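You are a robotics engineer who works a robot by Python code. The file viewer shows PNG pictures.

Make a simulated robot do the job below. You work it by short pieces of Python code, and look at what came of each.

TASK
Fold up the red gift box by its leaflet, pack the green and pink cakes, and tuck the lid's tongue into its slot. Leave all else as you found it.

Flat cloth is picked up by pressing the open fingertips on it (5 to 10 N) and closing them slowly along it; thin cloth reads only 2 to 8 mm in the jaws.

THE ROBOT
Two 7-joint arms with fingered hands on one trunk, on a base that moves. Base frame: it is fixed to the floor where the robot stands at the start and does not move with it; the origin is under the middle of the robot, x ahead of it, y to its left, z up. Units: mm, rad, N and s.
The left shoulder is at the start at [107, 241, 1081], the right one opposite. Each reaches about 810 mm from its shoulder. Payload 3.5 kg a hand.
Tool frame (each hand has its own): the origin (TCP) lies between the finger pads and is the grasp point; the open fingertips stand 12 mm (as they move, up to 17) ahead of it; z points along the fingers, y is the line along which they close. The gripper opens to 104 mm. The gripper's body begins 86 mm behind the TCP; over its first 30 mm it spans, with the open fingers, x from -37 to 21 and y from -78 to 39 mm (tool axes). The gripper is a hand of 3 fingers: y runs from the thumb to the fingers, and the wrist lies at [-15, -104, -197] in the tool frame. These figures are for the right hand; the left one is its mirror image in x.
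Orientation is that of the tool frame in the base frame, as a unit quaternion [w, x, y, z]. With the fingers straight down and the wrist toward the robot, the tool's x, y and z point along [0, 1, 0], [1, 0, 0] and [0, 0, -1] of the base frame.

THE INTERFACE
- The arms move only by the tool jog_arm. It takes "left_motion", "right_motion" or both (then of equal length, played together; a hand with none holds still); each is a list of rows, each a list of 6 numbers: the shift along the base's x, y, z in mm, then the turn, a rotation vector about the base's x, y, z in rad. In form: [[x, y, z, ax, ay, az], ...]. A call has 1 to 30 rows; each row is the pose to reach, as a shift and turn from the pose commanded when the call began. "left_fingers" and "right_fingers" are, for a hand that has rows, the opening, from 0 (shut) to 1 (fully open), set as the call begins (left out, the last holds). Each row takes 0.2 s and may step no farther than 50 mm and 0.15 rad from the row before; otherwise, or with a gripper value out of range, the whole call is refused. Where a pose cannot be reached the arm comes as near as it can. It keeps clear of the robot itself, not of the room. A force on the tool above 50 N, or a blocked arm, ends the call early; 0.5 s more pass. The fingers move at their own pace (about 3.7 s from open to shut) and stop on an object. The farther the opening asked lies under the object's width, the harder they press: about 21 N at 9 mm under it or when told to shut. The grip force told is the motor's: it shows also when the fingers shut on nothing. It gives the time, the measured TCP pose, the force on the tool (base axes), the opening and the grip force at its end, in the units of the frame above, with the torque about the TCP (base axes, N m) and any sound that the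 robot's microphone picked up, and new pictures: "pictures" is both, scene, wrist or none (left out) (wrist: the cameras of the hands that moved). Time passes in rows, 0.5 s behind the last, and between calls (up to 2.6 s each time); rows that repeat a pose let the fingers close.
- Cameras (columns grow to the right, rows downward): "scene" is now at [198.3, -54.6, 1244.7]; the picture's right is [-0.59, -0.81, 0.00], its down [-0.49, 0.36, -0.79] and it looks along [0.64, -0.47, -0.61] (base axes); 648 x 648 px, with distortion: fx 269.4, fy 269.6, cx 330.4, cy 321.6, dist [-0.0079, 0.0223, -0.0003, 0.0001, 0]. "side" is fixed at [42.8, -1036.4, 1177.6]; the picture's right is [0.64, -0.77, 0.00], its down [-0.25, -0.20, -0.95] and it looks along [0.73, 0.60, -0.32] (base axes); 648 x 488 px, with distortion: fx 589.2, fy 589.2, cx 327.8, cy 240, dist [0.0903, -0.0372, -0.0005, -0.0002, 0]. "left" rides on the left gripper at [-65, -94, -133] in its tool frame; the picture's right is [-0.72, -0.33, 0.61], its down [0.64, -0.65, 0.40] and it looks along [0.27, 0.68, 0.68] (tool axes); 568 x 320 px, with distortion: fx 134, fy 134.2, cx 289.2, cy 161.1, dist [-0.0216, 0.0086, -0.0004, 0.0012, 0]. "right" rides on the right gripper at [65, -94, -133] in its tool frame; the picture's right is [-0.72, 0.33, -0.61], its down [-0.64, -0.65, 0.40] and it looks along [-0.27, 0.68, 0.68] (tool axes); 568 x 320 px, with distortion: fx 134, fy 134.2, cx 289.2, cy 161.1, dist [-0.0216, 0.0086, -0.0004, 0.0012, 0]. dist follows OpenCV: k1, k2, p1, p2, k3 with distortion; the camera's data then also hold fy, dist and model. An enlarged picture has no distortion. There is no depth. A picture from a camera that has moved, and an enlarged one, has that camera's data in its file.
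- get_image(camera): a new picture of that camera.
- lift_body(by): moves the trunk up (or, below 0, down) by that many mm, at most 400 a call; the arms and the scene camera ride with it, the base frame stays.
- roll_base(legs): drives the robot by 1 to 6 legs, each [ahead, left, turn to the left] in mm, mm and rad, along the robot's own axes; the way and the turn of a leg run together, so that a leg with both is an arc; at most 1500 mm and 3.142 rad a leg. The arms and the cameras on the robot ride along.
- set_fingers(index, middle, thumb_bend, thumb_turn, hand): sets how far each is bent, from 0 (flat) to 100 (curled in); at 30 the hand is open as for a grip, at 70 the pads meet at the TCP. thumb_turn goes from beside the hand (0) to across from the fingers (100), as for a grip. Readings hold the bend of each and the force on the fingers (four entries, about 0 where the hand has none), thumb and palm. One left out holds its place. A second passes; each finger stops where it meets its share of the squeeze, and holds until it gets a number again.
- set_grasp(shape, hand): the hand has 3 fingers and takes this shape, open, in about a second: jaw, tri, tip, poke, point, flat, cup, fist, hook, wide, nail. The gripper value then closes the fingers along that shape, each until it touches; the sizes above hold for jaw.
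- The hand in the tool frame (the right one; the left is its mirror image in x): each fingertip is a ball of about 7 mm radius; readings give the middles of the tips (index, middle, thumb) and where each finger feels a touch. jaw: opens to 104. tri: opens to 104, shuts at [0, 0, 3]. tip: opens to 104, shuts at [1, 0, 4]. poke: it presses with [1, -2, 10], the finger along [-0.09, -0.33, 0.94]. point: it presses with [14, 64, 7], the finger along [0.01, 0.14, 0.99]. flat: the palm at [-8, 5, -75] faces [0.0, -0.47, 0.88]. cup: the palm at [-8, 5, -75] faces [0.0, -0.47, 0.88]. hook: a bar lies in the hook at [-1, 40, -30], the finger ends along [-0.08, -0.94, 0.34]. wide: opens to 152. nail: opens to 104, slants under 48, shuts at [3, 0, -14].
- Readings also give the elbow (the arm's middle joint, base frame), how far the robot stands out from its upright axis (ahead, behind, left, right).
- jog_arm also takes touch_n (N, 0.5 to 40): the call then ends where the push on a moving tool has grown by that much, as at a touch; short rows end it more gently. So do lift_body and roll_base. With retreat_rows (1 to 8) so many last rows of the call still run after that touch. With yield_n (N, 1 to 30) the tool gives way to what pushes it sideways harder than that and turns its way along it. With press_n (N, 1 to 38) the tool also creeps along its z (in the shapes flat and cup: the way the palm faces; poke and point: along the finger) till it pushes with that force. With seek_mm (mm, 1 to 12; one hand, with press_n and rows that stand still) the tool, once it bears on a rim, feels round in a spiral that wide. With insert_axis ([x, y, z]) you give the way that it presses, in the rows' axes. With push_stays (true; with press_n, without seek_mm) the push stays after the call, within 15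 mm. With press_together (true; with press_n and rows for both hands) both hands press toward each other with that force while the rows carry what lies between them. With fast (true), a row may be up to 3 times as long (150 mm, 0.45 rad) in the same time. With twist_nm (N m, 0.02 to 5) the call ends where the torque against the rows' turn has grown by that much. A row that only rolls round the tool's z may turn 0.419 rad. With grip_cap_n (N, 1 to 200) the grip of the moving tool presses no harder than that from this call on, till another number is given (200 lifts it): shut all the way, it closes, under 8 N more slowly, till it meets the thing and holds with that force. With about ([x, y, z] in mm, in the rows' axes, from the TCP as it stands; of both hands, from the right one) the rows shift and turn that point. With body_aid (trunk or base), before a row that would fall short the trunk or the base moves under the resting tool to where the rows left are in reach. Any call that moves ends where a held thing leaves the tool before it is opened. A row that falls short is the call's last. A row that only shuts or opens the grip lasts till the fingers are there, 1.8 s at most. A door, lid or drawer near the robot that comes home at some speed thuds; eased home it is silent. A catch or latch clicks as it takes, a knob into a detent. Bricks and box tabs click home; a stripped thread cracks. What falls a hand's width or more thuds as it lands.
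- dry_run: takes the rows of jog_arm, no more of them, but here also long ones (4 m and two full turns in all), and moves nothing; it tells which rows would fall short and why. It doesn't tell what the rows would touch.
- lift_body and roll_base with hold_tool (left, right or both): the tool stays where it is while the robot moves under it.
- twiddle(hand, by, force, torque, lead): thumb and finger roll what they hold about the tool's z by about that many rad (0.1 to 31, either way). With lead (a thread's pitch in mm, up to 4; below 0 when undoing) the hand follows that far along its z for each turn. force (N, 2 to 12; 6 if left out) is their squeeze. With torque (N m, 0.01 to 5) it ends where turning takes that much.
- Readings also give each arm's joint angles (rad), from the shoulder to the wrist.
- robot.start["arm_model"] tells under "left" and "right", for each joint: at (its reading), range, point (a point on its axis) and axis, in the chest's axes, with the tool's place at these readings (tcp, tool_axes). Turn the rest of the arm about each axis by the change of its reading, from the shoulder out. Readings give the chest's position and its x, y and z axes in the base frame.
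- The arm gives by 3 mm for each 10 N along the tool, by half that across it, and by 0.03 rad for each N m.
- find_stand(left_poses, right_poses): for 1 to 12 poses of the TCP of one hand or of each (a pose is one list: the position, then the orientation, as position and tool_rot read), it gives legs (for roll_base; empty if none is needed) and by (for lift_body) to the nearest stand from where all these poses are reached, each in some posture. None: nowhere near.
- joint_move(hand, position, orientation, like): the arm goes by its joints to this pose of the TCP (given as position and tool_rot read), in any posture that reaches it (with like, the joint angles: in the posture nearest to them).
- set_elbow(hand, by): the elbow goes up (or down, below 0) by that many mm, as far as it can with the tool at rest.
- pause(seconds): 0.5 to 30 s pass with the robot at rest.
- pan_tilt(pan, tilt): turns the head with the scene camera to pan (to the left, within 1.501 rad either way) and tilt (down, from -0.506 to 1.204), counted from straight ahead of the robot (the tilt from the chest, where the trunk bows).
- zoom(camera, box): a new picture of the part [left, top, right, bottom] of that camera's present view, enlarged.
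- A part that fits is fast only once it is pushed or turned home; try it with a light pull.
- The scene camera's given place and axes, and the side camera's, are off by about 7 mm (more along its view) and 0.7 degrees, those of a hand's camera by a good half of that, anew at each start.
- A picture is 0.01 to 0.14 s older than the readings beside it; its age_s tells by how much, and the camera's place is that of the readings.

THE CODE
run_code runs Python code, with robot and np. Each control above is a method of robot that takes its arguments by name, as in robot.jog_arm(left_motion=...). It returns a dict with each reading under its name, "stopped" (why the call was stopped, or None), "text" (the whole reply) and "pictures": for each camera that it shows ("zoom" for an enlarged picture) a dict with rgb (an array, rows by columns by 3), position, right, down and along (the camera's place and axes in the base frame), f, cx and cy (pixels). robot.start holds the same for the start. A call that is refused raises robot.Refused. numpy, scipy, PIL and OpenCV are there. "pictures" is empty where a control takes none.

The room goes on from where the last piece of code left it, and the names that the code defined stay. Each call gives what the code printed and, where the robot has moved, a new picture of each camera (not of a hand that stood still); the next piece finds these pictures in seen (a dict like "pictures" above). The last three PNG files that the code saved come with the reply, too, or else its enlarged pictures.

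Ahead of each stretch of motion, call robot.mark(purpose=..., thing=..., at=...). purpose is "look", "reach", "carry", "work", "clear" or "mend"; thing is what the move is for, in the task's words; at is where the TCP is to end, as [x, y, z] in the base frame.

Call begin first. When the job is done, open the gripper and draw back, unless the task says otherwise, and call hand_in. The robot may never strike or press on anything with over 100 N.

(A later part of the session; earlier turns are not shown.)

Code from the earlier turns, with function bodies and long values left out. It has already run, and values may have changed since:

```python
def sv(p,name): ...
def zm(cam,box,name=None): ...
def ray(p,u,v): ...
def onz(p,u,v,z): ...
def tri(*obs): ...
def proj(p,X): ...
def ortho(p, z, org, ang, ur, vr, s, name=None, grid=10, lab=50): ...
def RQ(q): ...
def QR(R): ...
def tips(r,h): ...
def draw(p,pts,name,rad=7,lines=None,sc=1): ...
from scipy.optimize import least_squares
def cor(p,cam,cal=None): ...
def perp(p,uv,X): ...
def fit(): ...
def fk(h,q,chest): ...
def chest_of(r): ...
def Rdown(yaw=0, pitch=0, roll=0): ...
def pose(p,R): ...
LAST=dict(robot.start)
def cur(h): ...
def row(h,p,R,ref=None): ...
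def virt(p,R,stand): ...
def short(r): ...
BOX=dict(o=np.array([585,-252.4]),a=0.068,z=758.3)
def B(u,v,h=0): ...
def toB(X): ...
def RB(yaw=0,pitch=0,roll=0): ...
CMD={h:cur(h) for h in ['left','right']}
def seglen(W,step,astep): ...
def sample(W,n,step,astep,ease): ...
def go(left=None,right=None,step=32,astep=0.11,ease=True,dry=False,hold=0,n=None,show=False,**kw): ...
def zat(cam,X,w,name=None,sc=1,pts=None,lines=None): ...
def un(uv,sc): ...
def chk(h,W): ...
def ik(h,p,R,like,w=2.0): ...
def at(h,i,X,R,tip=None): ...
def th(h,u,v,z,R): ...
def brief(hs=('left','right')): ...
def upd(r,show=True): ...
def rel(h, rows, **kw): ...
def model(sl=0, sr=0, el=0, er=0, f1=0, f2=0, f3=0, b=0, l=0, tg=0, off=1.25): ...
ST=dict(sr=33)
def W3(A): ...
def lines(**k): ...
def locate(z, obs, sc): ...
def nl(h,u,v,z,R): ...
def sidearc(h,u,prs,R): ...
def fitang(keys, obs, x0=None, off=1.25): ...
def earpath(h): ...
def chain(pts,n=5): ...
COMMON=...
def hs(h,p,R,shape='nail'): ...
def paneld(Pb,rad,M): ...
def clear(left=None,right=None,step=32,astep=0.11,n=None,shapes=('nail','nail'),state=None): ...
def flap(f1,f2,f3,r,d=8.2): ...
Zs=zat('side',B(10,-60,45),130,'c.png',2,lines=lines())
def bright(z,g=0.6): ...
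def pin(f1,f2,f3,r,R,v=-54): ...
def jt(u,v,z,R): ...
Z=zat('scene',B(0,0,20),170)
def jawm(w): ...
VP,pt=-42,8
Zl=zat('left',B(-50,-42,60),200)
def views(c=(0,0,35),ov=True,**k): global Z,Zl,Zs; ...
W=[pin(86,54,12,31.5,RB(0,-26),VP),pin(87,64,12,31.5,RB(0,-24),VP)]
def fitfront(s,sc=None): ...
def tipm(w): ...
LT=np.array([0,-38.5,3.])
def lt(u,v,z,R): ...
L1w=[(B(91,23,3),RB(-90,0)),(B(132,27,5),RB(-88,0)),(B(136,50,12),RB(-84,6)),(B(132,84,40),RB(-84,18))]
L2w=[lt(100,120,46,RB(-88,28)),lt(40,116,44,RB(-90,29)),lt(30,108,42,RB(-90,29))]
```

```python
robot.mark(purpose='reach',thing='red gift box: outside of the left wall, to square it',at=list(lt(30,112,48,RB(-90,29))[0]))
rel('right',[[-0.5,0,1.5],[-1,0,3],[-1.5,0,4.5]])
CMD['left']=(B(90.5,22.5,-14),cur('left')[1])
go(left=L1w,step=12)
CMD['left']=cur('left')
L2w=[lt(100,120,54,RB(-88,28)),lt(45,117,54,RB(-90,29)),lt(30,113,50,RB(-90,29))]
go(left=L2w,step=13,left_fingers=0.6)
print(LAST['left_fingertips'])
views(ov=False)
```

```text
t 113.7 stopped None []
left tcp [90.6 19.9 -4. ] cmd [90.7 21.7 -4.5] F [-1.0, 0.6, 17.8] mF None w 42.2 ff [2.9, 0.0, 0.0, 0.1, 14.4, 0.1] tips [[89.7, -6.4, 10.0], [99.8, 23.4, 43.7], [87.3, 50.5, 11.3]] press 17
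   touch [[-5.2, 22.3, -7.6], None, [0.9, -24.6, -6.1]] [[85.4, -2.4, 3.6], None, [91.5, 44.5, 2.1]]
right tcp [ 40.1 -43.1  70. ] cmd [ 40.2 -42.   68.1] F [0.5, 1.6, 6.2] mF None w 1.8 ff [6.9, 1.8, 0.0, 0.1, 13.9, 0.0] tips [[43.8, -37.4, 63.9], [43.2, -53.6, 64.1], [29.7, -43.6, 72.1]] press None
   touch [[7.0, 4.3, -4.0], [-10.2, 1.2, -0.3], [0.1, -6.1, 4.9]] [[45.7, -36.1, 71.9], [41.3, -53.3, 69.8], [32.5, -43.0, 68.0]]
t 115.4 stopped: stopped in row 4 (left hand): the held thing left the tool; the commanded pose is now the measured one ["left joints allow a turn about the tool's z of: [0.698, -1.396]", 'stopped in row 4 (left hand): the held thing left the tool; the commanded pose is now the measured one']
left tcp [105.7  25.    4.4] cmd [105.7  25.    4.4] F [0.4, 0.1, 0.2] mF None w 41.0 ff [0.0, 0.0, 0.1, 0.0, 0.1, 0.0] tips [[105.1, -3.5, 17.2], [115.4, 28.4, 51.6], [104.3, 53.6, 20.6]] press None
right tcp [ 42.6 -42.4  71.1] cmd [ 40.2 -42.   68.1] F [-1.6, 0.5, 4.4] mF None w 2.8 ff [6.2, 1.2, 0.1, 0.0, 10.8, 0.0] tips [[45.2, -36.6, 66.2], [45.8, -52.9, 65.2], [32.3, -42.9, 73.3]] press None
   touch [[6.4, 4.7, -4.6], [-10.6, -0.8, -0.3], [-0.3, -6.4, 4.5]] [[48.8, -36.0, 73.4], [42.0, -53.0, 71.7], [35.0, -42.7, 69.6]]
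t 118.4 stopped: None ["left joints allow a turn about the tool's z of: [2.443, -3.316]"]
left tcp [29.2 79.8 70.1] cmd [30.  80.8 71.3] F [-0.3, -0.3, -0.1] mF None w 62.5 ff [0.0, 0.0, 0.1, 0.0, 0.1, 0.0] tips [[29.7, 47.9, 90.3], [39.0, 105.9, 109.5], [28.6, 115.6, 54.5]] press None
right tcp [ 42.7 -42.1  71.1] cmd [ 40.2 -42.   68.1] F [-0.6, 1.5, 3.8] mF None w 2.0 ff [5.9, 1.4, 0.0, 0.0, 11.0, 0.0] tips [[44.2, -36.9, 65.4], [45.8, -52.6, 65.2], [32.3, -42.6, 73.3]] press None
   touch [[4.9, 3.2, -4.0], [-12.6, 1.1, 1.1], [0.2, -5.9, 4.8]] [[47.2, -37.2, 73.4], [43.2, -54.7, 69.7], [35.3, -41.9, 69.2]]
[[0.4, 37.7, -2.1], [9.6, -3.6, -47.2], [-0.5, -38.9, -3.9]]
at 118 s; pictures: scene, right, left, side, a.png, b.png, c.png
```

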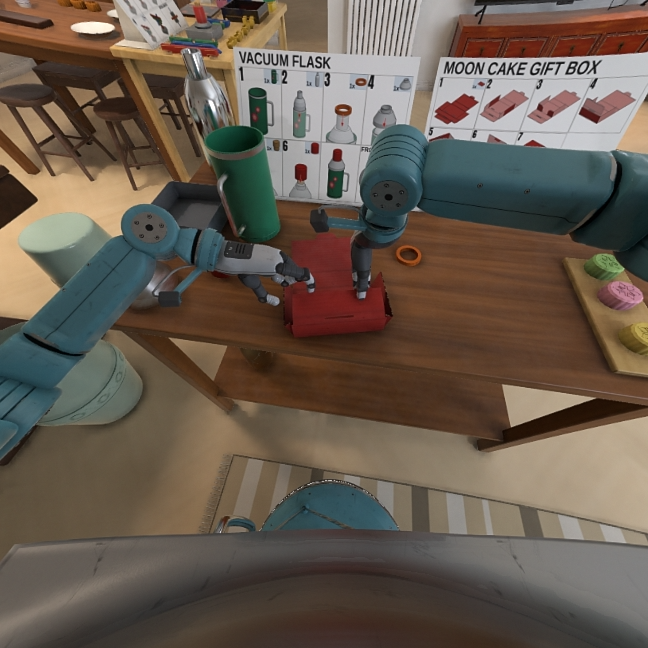

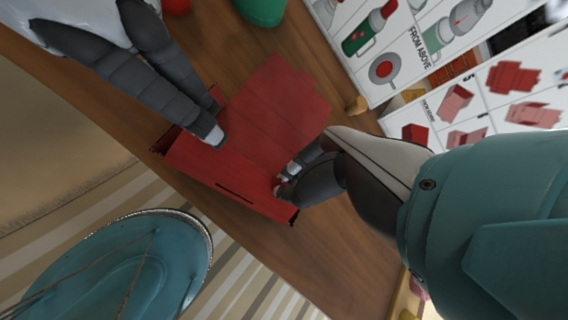

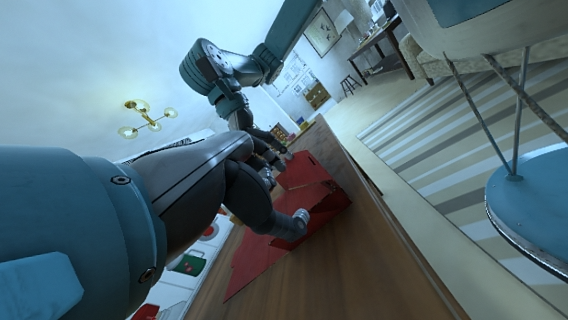

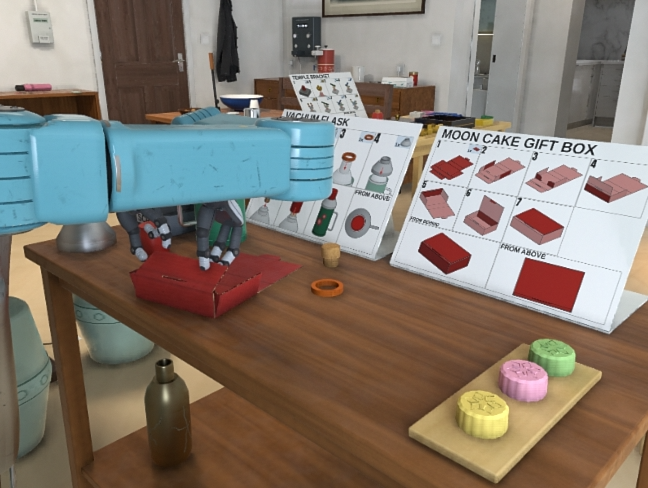

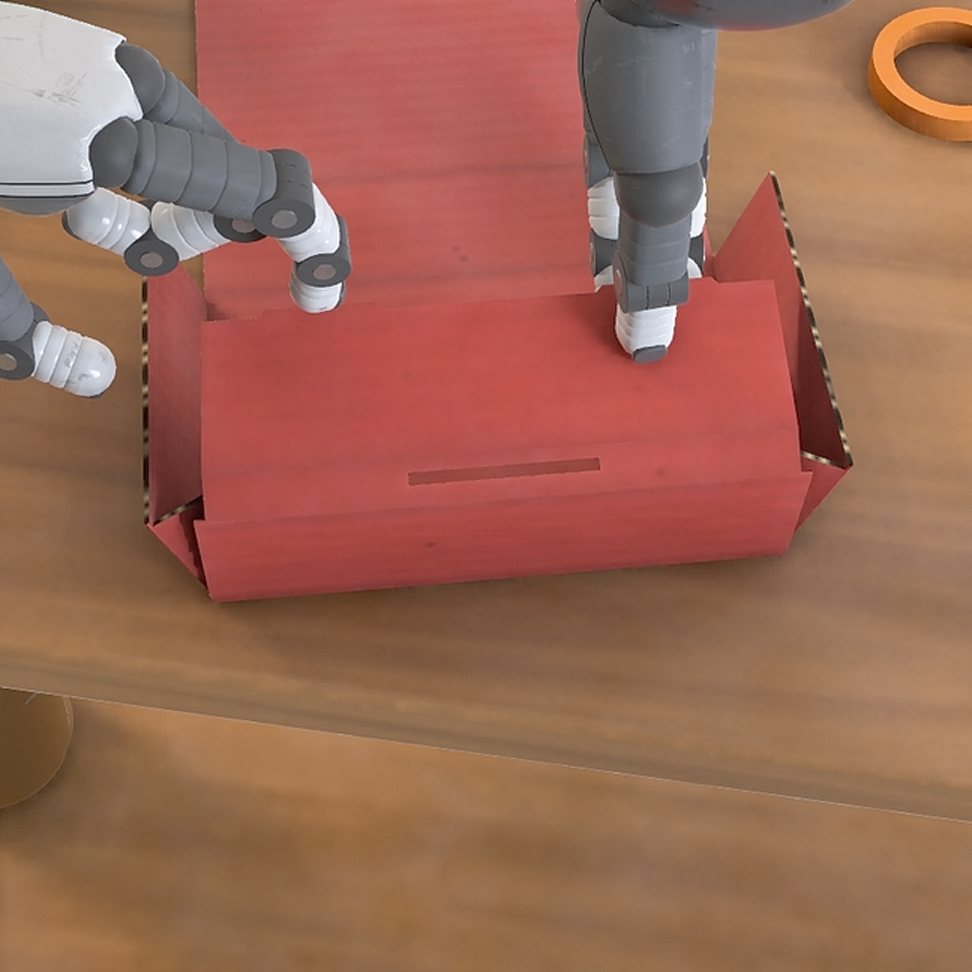

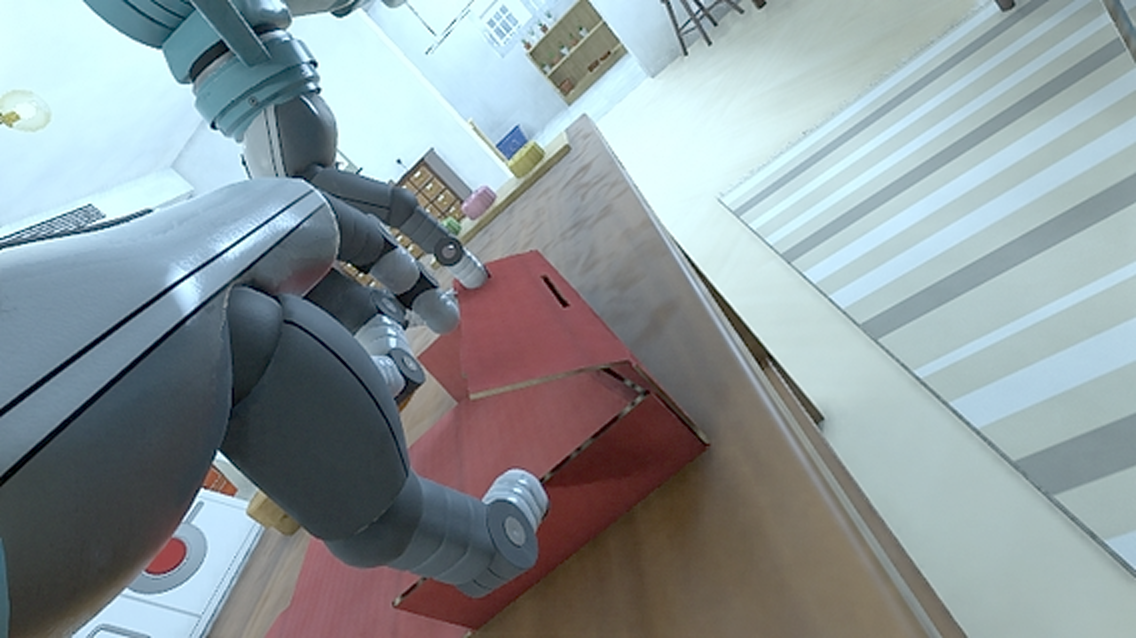

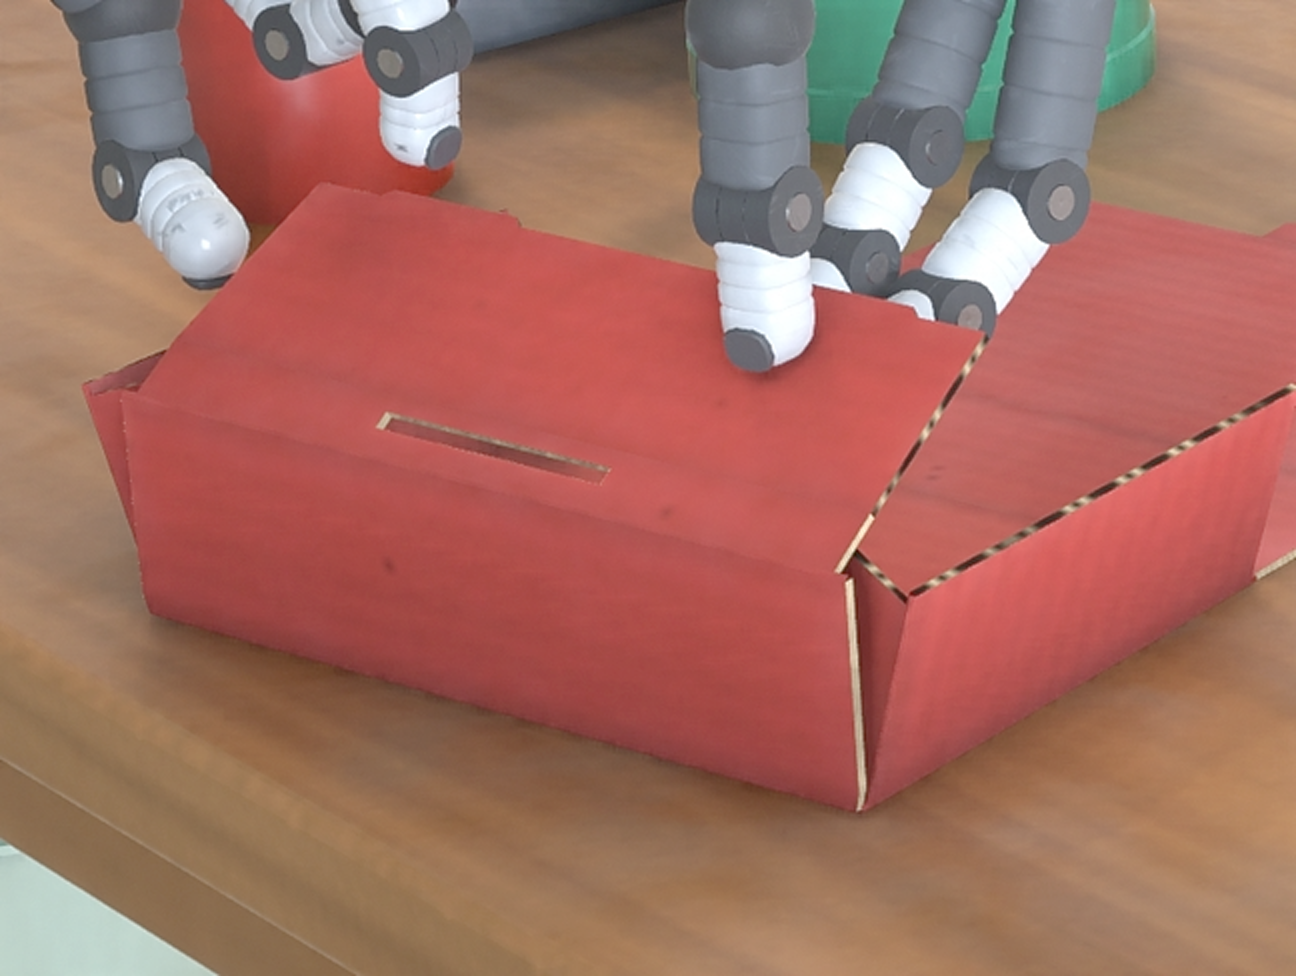

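```python
def fitall(keys,obs):
    # obs: (picture, scale, panel, index, pixel, off)
    def res(x):
        BOX['o']=x[:2].copy();BOX['a']=x[2]/100; s={**ST,**dict(zip(keys,x[3:]))}; Ms={o:model(**s,off=o) for o in set(b[5] for b in obs)}
        return np.concatenate([perp(z,un(uv,sc),B(*Ms[o][pn][i])) for z,sc,pn,i,uv,o in obs])
    s=least_squares(res,np.r_[BOX['o'],BOX['a']*100,[ST.get(k,0) for k in keys]]); res(s.x)
    ST.update({k:round(float(a),1) for k,a in zip(keys,s.x[3:])}); print(BOX,ST,np.linalg.norm(s.fun.reshape(-1,3),axis=1))
o=-1.25
fitall(['f1','f2','f3','sl','sr'],[(Zs,2,'front',2,(846,580),o),(Zs,2,'top',2,(868,516),o),(Zs,2,'inner',10,(986,332),o),(Zs,2,'front',1,(121,392),o),(Zs,2,'inner',1,(319,183),o),(Zs,2,'front',0,(148,612),o),(Zs,2,'front',3,(858,808),o),
 (Zs,2,'sideR',1,(910,598),0),(Zs,2,'sideL',1,(83,384),0),(Z,1.5,'front',1,(193,521),o),(Z,1.5,'front',2,(812,472),o),(Z,1.5,'inner',1,(203,321),o),(Z,1.5,'inner',10,(773,280),o),(Z,1.5,'sideL',1,(146,523),0),(Z,1.5,'sideR',1,(850,464),0),(Z,1.5,'sideR',2,(772,172),0),(Zl,2,'sideL',2,(394,603),0),(Zl,2,'sideL',1,(648,393),0),(Zl,2,'inner',1,(469,396),o)])
brief(); views()
print(flap(ST['f1'],ST['f2'],ST['f3'],30,8.5),flap(90,88,15,30,8.5))
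```

```text
{'o': array([ 577.7, -258. ]), 'a': np.float64(0.17199922200006476), 'z': 760.0} {'sr': 74.4, 'sl': 73.2, 'el': 95, 'er': 95, 'f1': 88.1, 'f2': 70.2, 'f3': -9.0} [1.3 1.1 0.2 0.7 0.4 0.3 1.2 0.1 0.9 1.2 0.9 1.3 0.3 0.8 1.2 0.4 0.5 1.  0.6]
left tcp [43.6 80.1 70.1] cmd [44.5 81.  71.3] F [-0.3, -0.3, -0.1] mF None w 62.5 ff [0.0, 0.0, 0.1, 0.0, 0.1, 0.0] tips [[40.8, 48.3, 90.3], [56.1, 105.1, 109.5], [46.8, 115.8, 54.5]] press None
right tcp [ 44.3 -42.5  71.1] cmd [ 41.9 -42.2  68.1] F [-0.6, 1.5, 3.8] mF None w 2.0 ff [5.9, 1.4, 0.0, 0.0, 11.0, 0.0] tips [[46.4, -37.5, 65.4], [46.3, -53.3, 65.2], [33.9, -42.0, 73.3]] press None
   touch [[4.9, 3.2, -4.0], [-12.6, 1.1, 1.1], [0.2, -5.9, 4.8]] [[49.3, -38.1, 73.4], [43.5, -55.1, 69.7], [37.0, -41.6, 69.2]]
[31.  74.5] [43.1 49.2]
at 118 s; pictures: a.png, b.png, c.png
```

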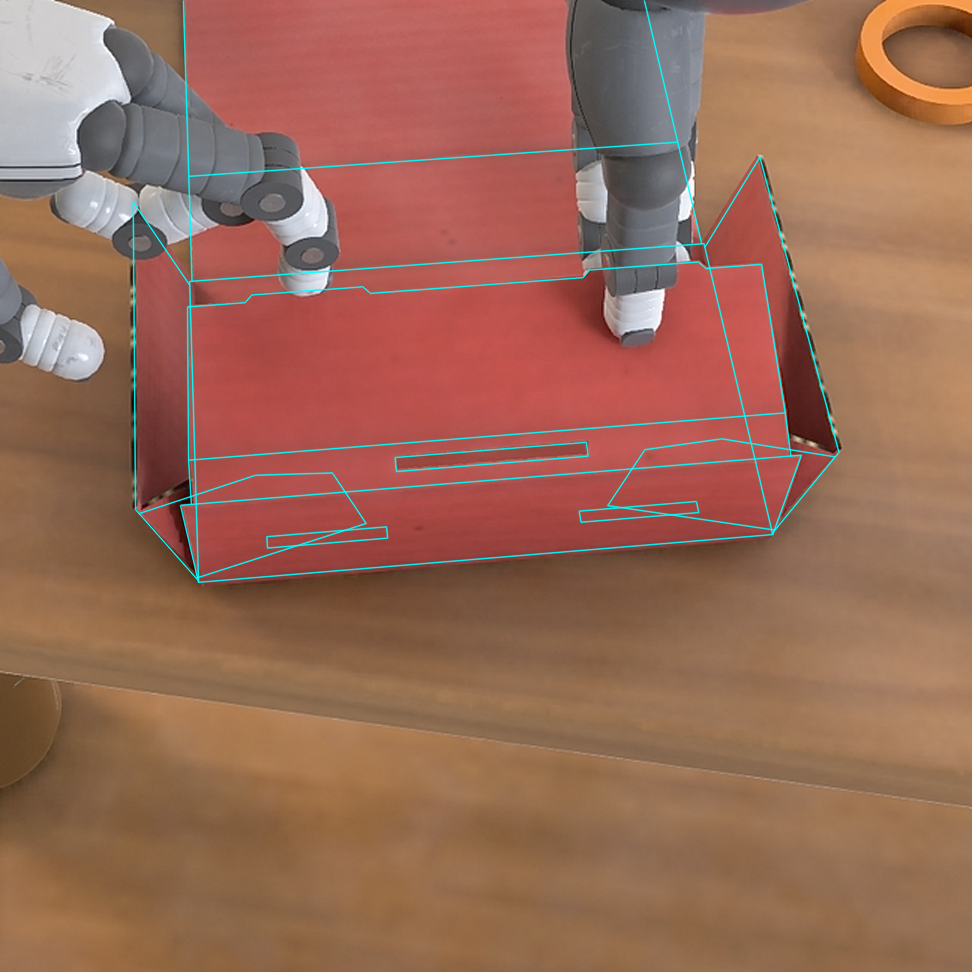

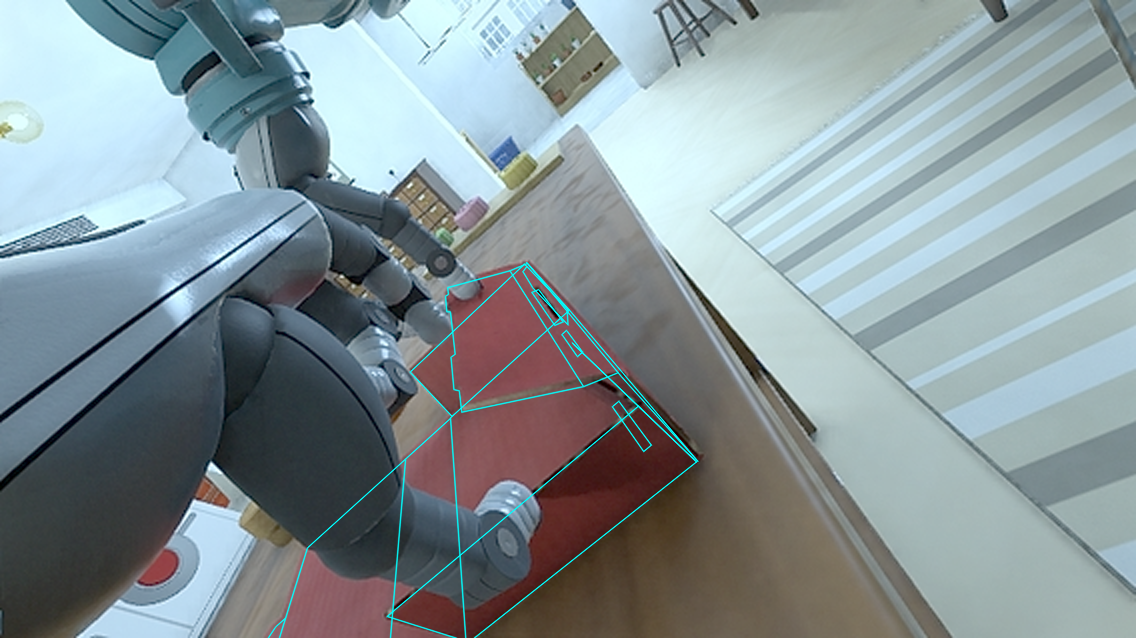

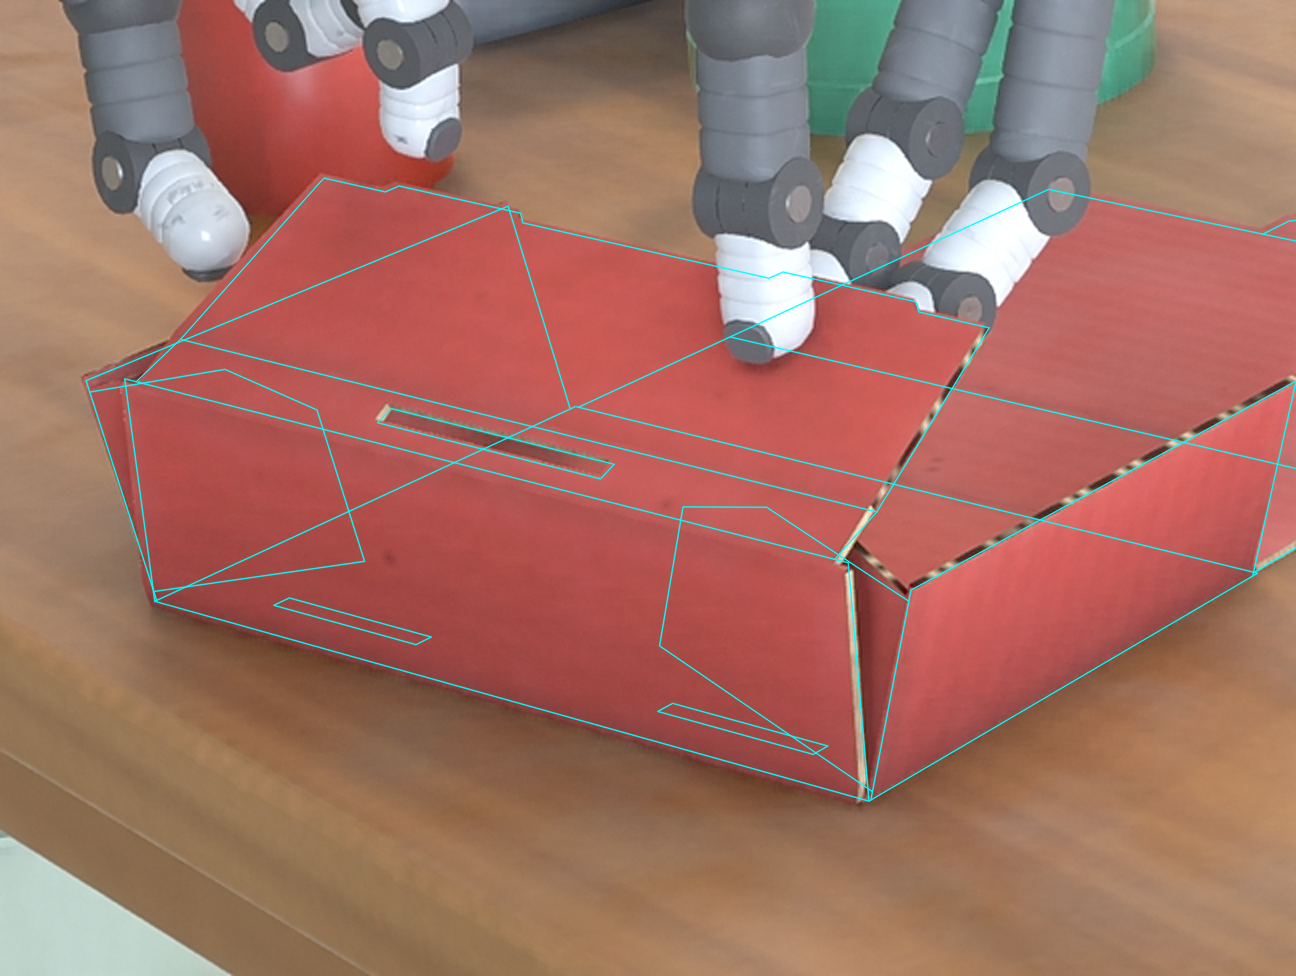

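```python
LT=np.array([-0.5,-38.9,-3.9]); CMD['left']=cur('left'); RL=RB(-90,29)
W=[lt(37,112,47,RL),lt(30,108,41,RL),lt(30,95,40,RL),lt(30.5,94.5,37.5,RL)]
robot.mark(purpose='work',thing='red gift box: square the left wall and hold the flap',at=list(W[-1][0]))
r=go(left=W,step=4.5,touch_n=6)
views(ov=False)
```

```text
t 121.2 stopped: None ["left joints allow a turn about the tool's z of: [2.618, -2.094]"]
left tcp [29.6 60.8 53. ] cmd [31.  58.6 52.9] F [-0.4, 0.1, -0.7] mF None w 62.5 ff [0.0, 0.1, 0.0, 0.0, 0.6, 0.0] tips [[30.0, 28.9, 73.2], [39.2, 86.9, 92.5], [29.2, 96.7, 37.4]] press None
   touch [None, None, [-0.4, -32.8, -0.9]] [None, None, [29.3, 89.9, 37.8]]
right tcp [ 44.3 -42.7  70.9] cmd [ 41.9 -42.2  68.1] F [1.1, 1.0, 3.8] mF None w 2.0 ff [5.8, 1.6, 0.1, 0.1, 11.3, 0.1] tips [[47.0, -37.3, 64.9], [46.4, -53.5, 65.0], [34.0, -42.2, 73.1]] press None
   touch [[6.2, 3.1, -4.3], [-12.3, 1.5, -0.7], [0.6, -6.2, 4.5]] [[49.5, -37.0, 73.5], [44.7, -55.1, 70.9], [36.9, -41.4, 69.4]]
at 121 s; pictures: scene, left, side, a.png, b.png, c.png
```

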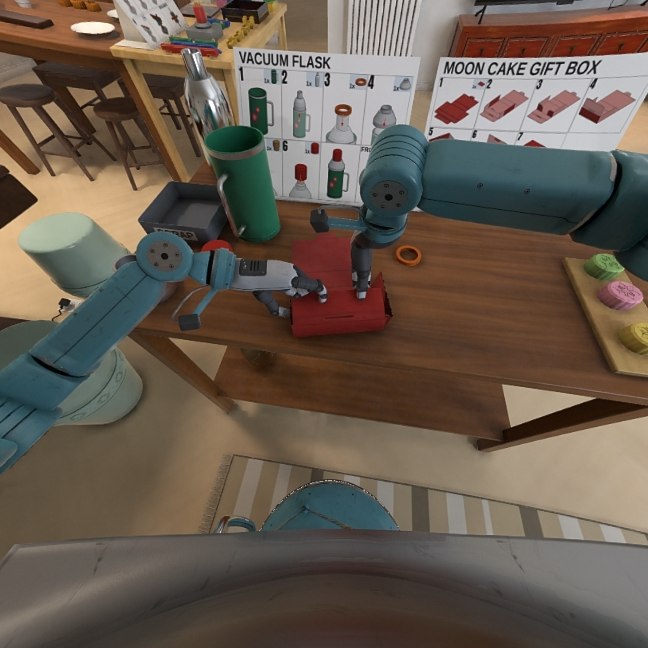

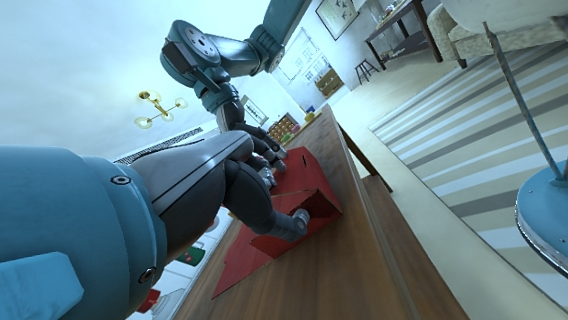

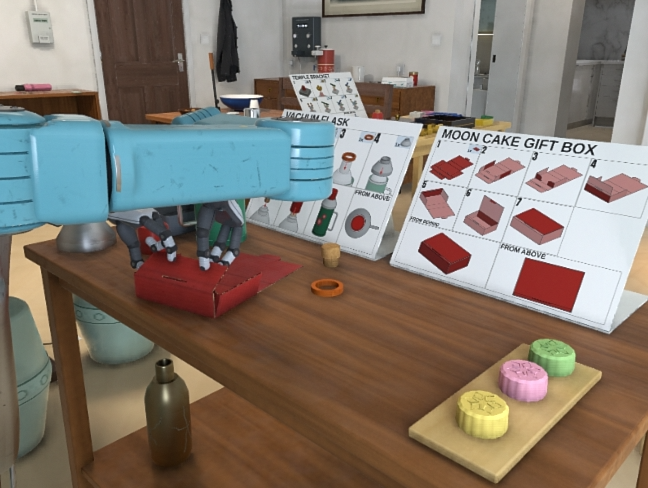

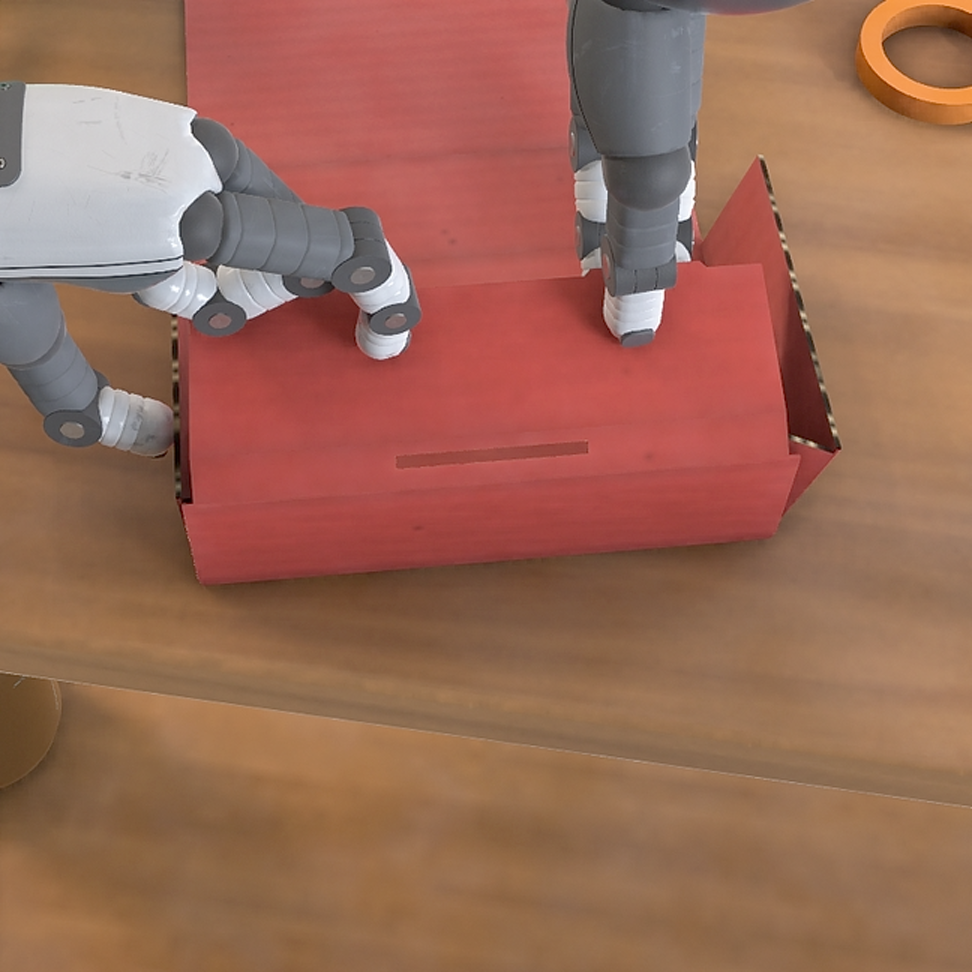

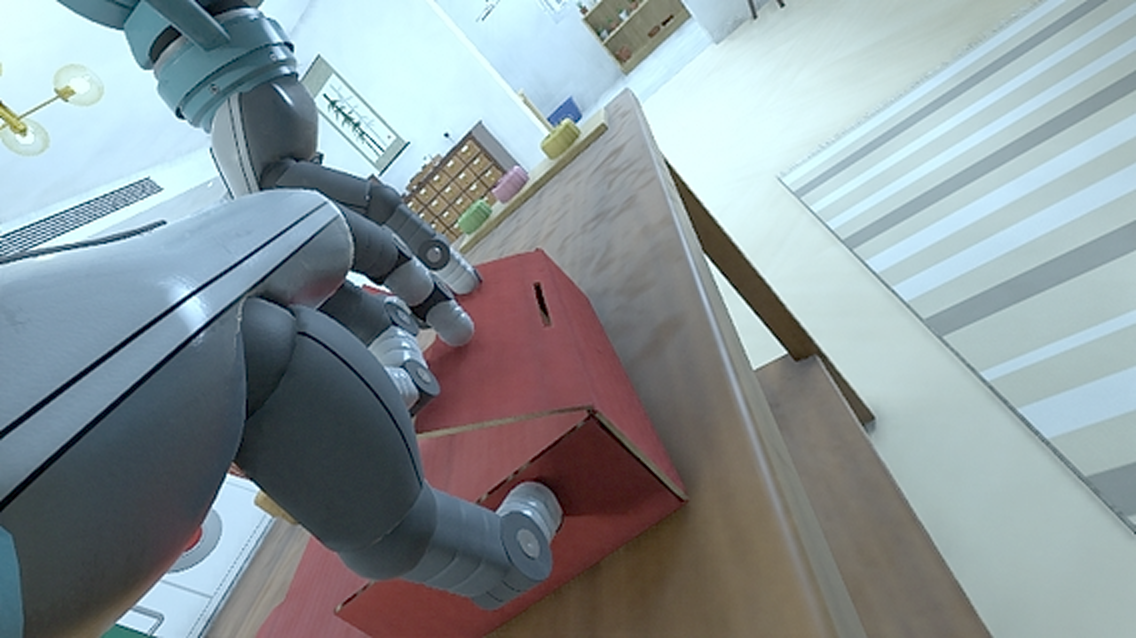

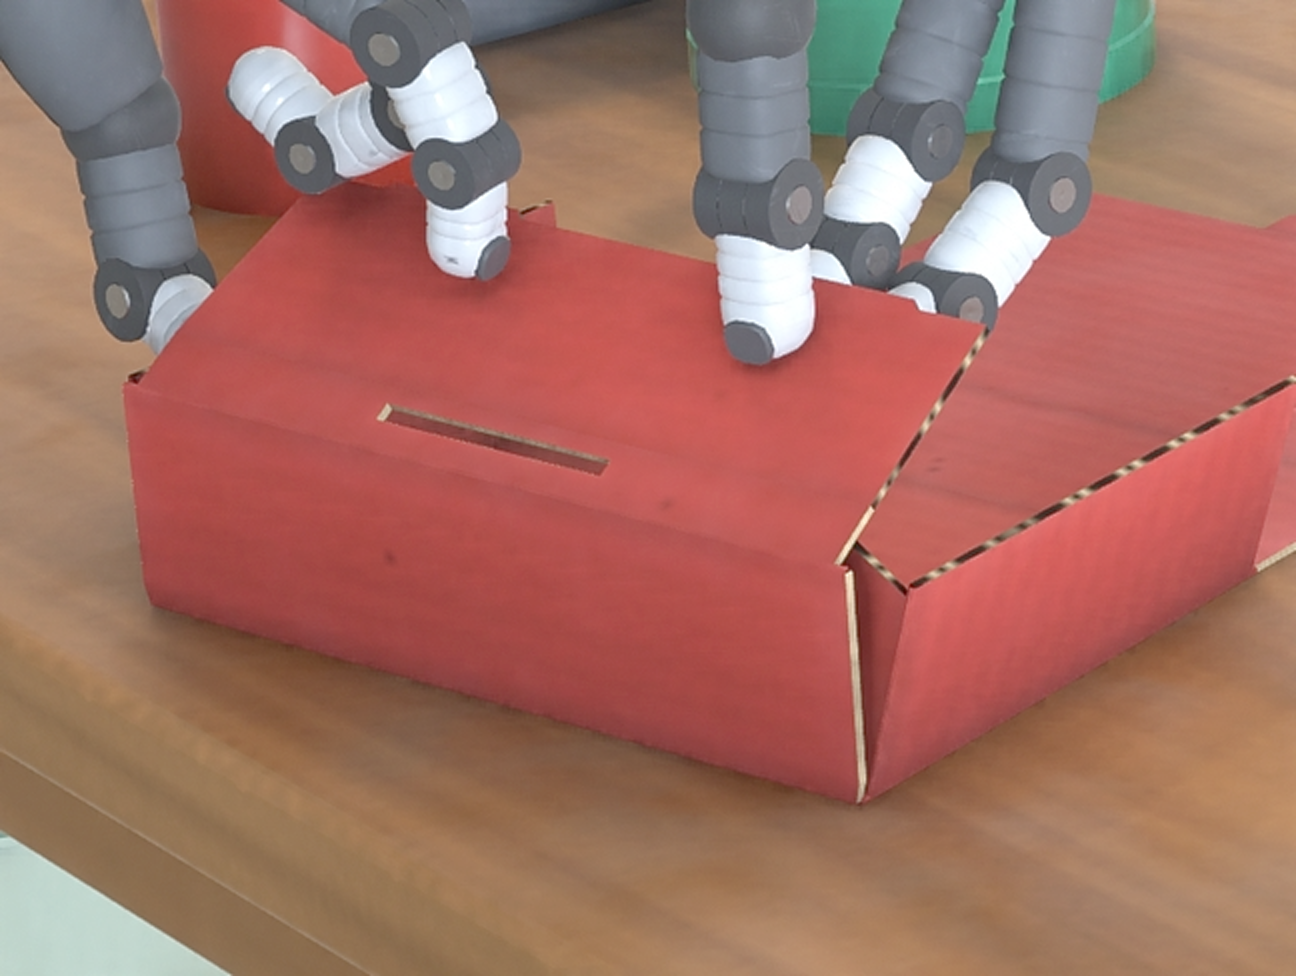

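```python
r=rel('left',[[0.7,-0.5,-1],[1.2,-1,-2]])
robot.mark(purpose='reach',thing='red gift box: outside of the right wall, to square it',at=list(B(28,-120,37)))
r=rel('right',[[0,0,0.5],[0.5,0,1.5],[1,0,2.5],[2,0,3]],right_fingers=0.3)
assert not r['stopped']
views(ov=False)
```

```text
t 122.1 stopped None []
left tcp [32.5 57.4 51.8] cmd [32.2 57.6 50.9] F [-0.9, 0.4, 1.2] mF None w 62.5 ff [1.7, 0.1, 0.0, 0.0, 0.3, 0.0] tips [[32.7, 25.5, 72.0], [42.2, 83.5, 91.3], [32.2, 93.2, 36.2]] press None
   touch [[4.7, 37.9, 3.5], None, None] [[37.0, 22.5, 67.2], None, None]
right tcp [ 43.6 -43.5  69.1] cmd [ 41.9 -42.2  68.1] F [2.1, 0.0, 3.1] mF None w 2.0 ff [6.5, 2.1, 0.0, 0.0, 10.7, 0.0] tips [[46.3, -38.1, 63.1], [45.9, -54.6, 63.2], [33.3, -43.0, 71.3]] press None
   touch [[6.5, 3.2, -4.3], [-12.6, 1.5, -0.1], [0.2, -6.4, 5.8]] [[48.9, -37.5, 71.7], [43.7, -56.2, 68.6], [35.4, -42.5, 66.5]]
t 124.3 stopped None []
left tcp [33.  57.2 51.6] cmd [32.2 57.6 50.9] F [-0.7, -0.1, 1.5] mF None w 62.5 ff [1.2, 0.0, 0.0, 0.0, 0.1, 0.0] tips [[32.6, 24.8, 73.4], [42.5, 83.3, 91.1], [32.6, 93.0, 36.0]] press None
   touch [[4.5, 39.1, 3.7], None, None] [[37.4, 21.2, 67.5], None, None]
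right tcp [ 46.2 -43.9  72. ] cmd [ 43.9 -42.2  71.1] F [-0.1, 0.7, 0.2] mF None w 32.2 ff [0.0, 0.0, 0.0, 0.0, 0.1, 0.0] tips [[65.3, -40.1, 59.3], [63.4, -55.9, 58.9], [23.4, -41.5, 80.0]] press None
at 124 s; pictures: scene, right, side, a.png, b.png, c.png
```

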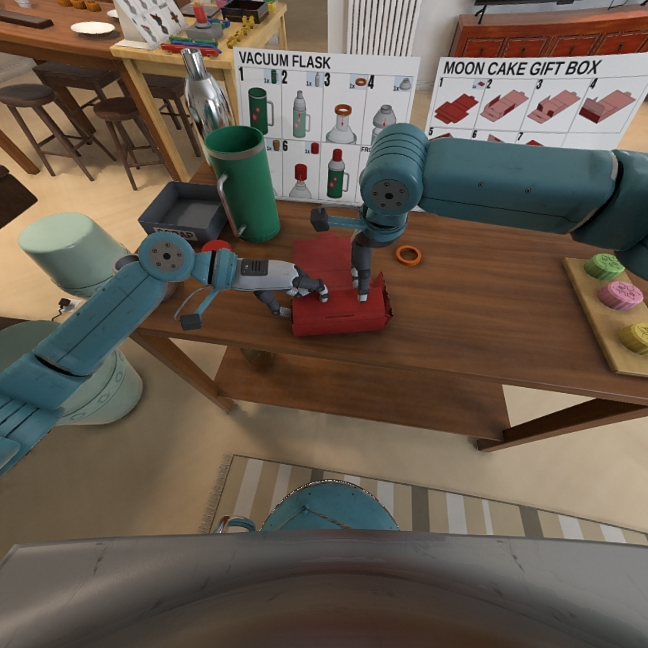

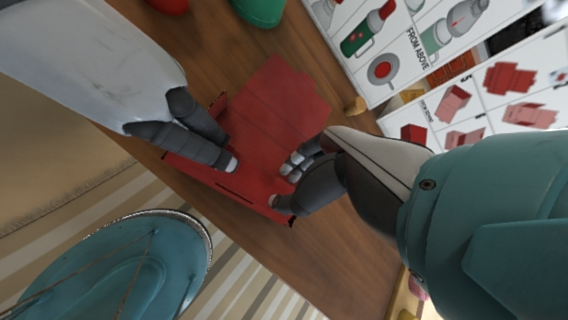

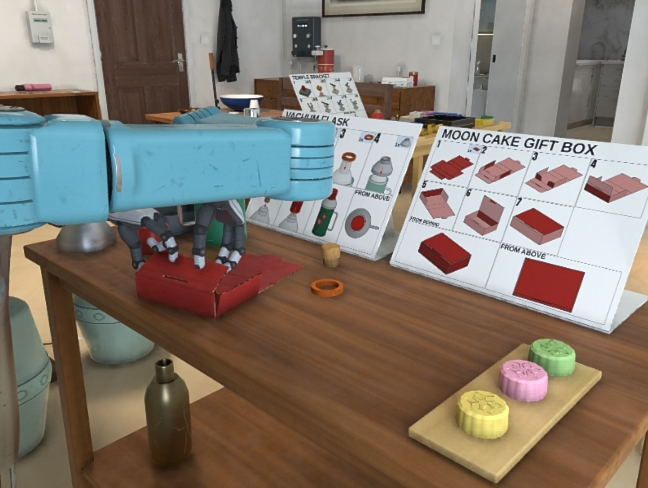

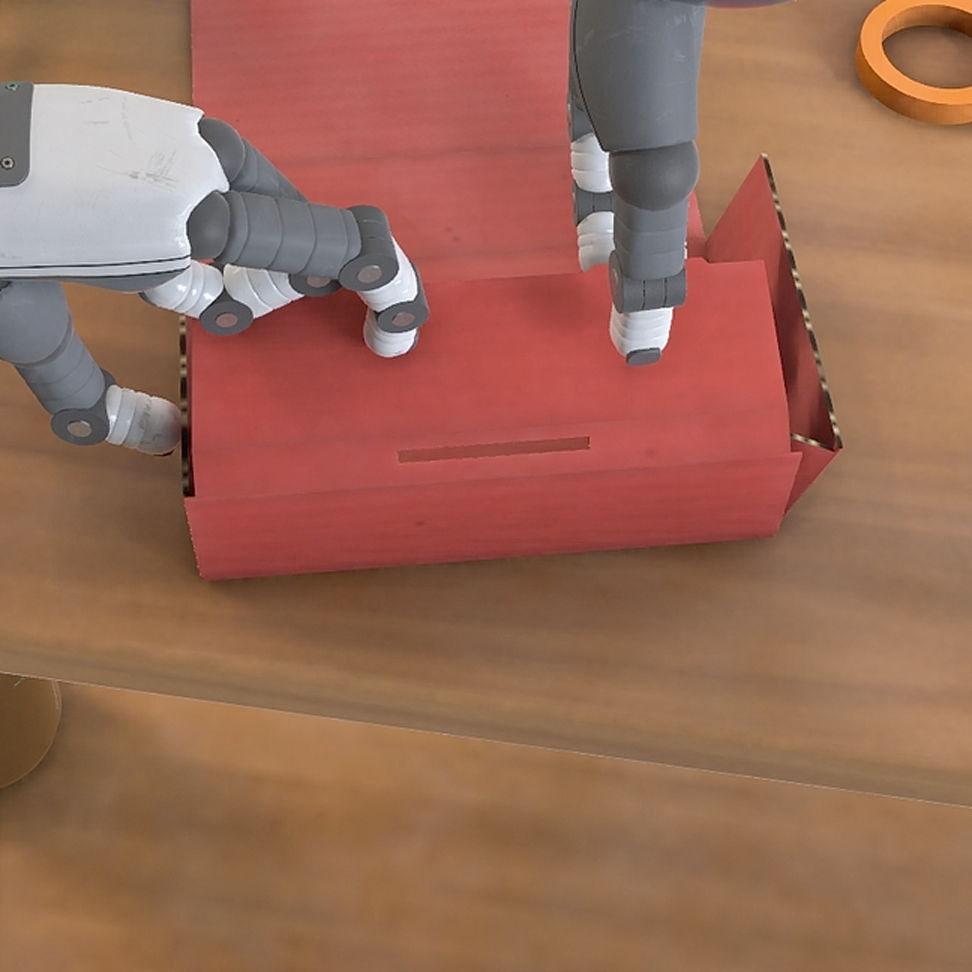

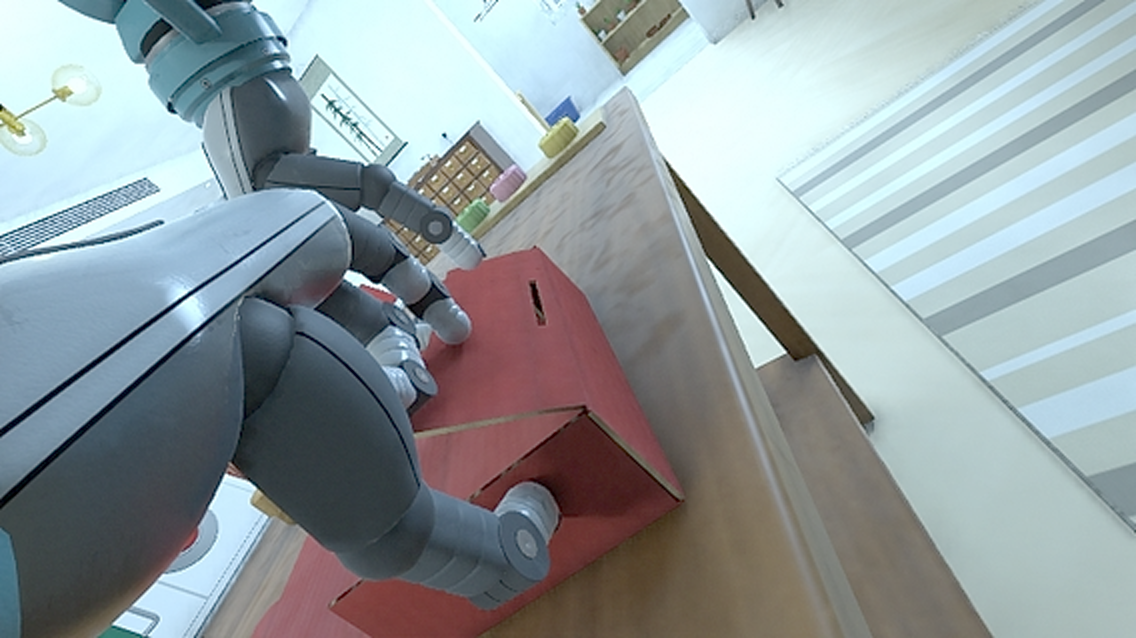

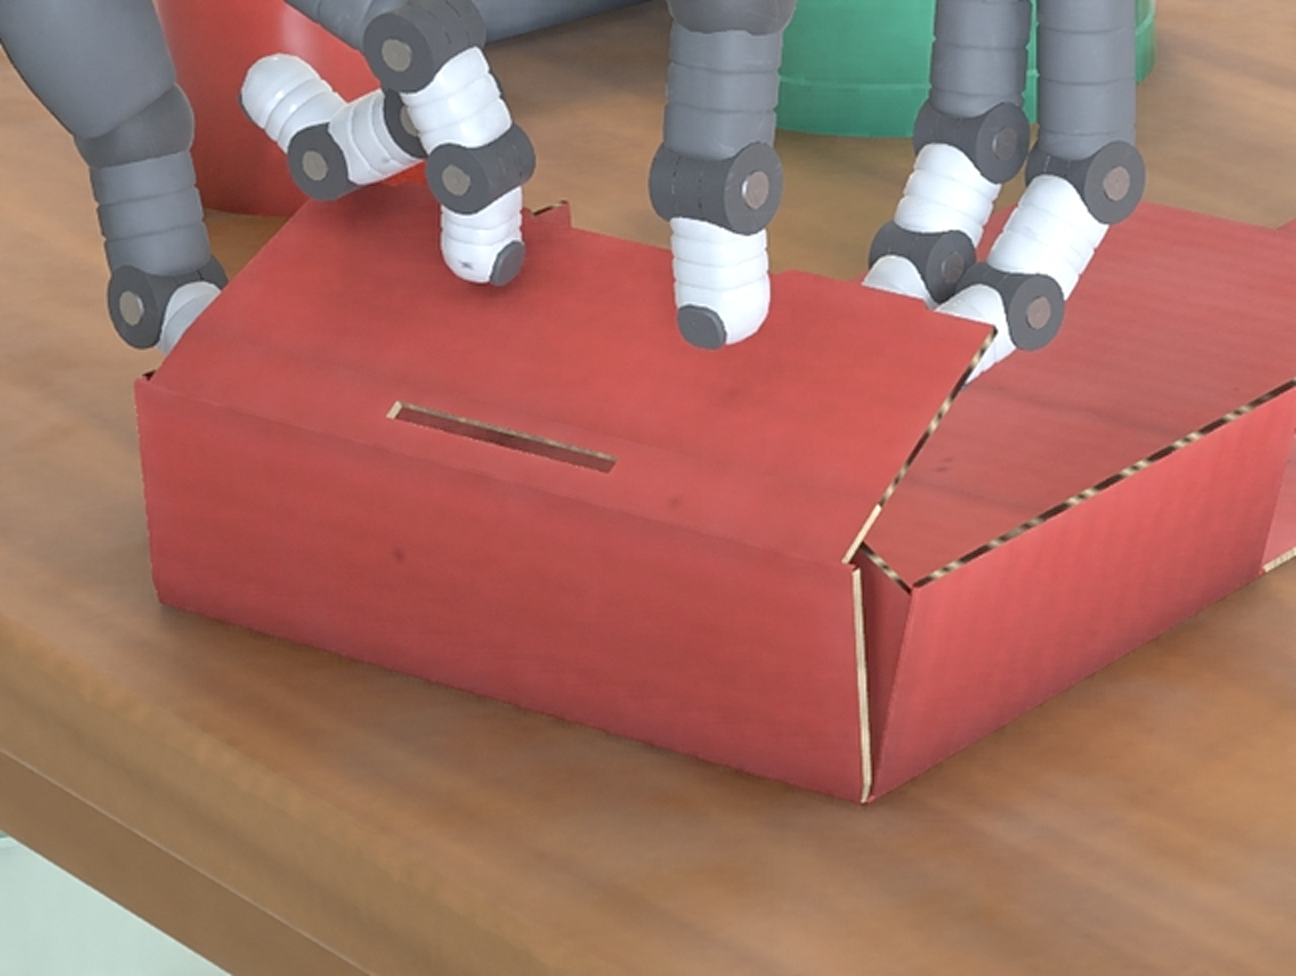

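```python
fitall(['f1','f2','f3','sl','sr'],[(Zs,2,'front',2,(853,569),o),(Zs,2,'top',2,(875,506),o),(Zs,2,'inner',10,(994,324),o),(Zs,2,'front',1,(135,381),o),(Zs,2,'front',0,(159,602),o),(Zs,2,'front',3,(863,799),o),
 (Zs,2,'sideR',1,(915,588),0),(Z,1.5,'front',1,(184,497),o),(Z,1.5,'front',2,(803,452),o),(Z,1.5,'inner',10,(764,260),o),(Z,1.5,'sideL',1,(185,492),0),(Z,1.5,'sideR',1,(839,447),0),(Z,1.5,'sideR',2,(765,154),0),(Zl,2,'sideL',2,(330,606),0)])
CMD['right']=cur('right')
W=[(B(48,-80,76),RB(-4,-22)),(B(44,-112,72),RB(0,-14)),(B(32,-124,54),RB(0,-4)),(B(24,-120,37),RB(0,0))]
clear(right=W,step=10,shapes=(tipm(62),jawm(32))); chk('right',W+[(B(24,-102,37),RB(0,0))])
```

```text
{'o': array([ 579.7, -258.2]), 'a': np.float64(0.15971550633037487), 'z': 760.0} {'sr': 74.5, 'sl': 91.7, 'el': 95, 'er': 95, 'f1': 88.4, 'f2': 68.4, 'f3': -6.5} [1.2 1.  0.4 1.1 1.  1.2 0.1 1.  1.  0.1 0.4 0.8 0.3 1.2]
 0 hands 55  | right [ 45. -48.  73.] [('inner', 8), ('top', 21)]
 1 hands 62  | right [ 46. -56.  73.] [('inner', 8), ('top', 22)]
 2 hands 72  | right [ 47. -65.  74.] [('inner', 9), ('sideR', 19)]
 3 hands 82  | right [ 48. -76.  76.] [('inner', 9), ('sideR', 13)]
 4 hands 94  | right [ 47. -87.  75.] [('inner', 9), ('sideR', 11)]
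 5 hands 106  | right [ 46. -99.  74.] [('sideR', 11), ('inner', 13)]
 6 hands 118  | right [  44. -111.   72.] [('sideR', 11), ('inner', 23)]
 7 hands 120  | right [  39. -117.   64.] [('sideR', 9), ('earR', 25)]
 8 hands 122  | right [  34. -122.   56.] [('sideR', 10), ('earR', 20)]
 9 hands 121  | right [  30. -123.   49.] [('sideR', 9), ('earR', 17)]
10 hands 119  | right [  26. -121.   42.] [('sideR', 7), ('earR', 14)]
11 hands 118  | right [  24. -120.   37.] [('sideR', 6), ('earR', 12)]
every row is in reach
at 124 s; pictures: scene, side
```

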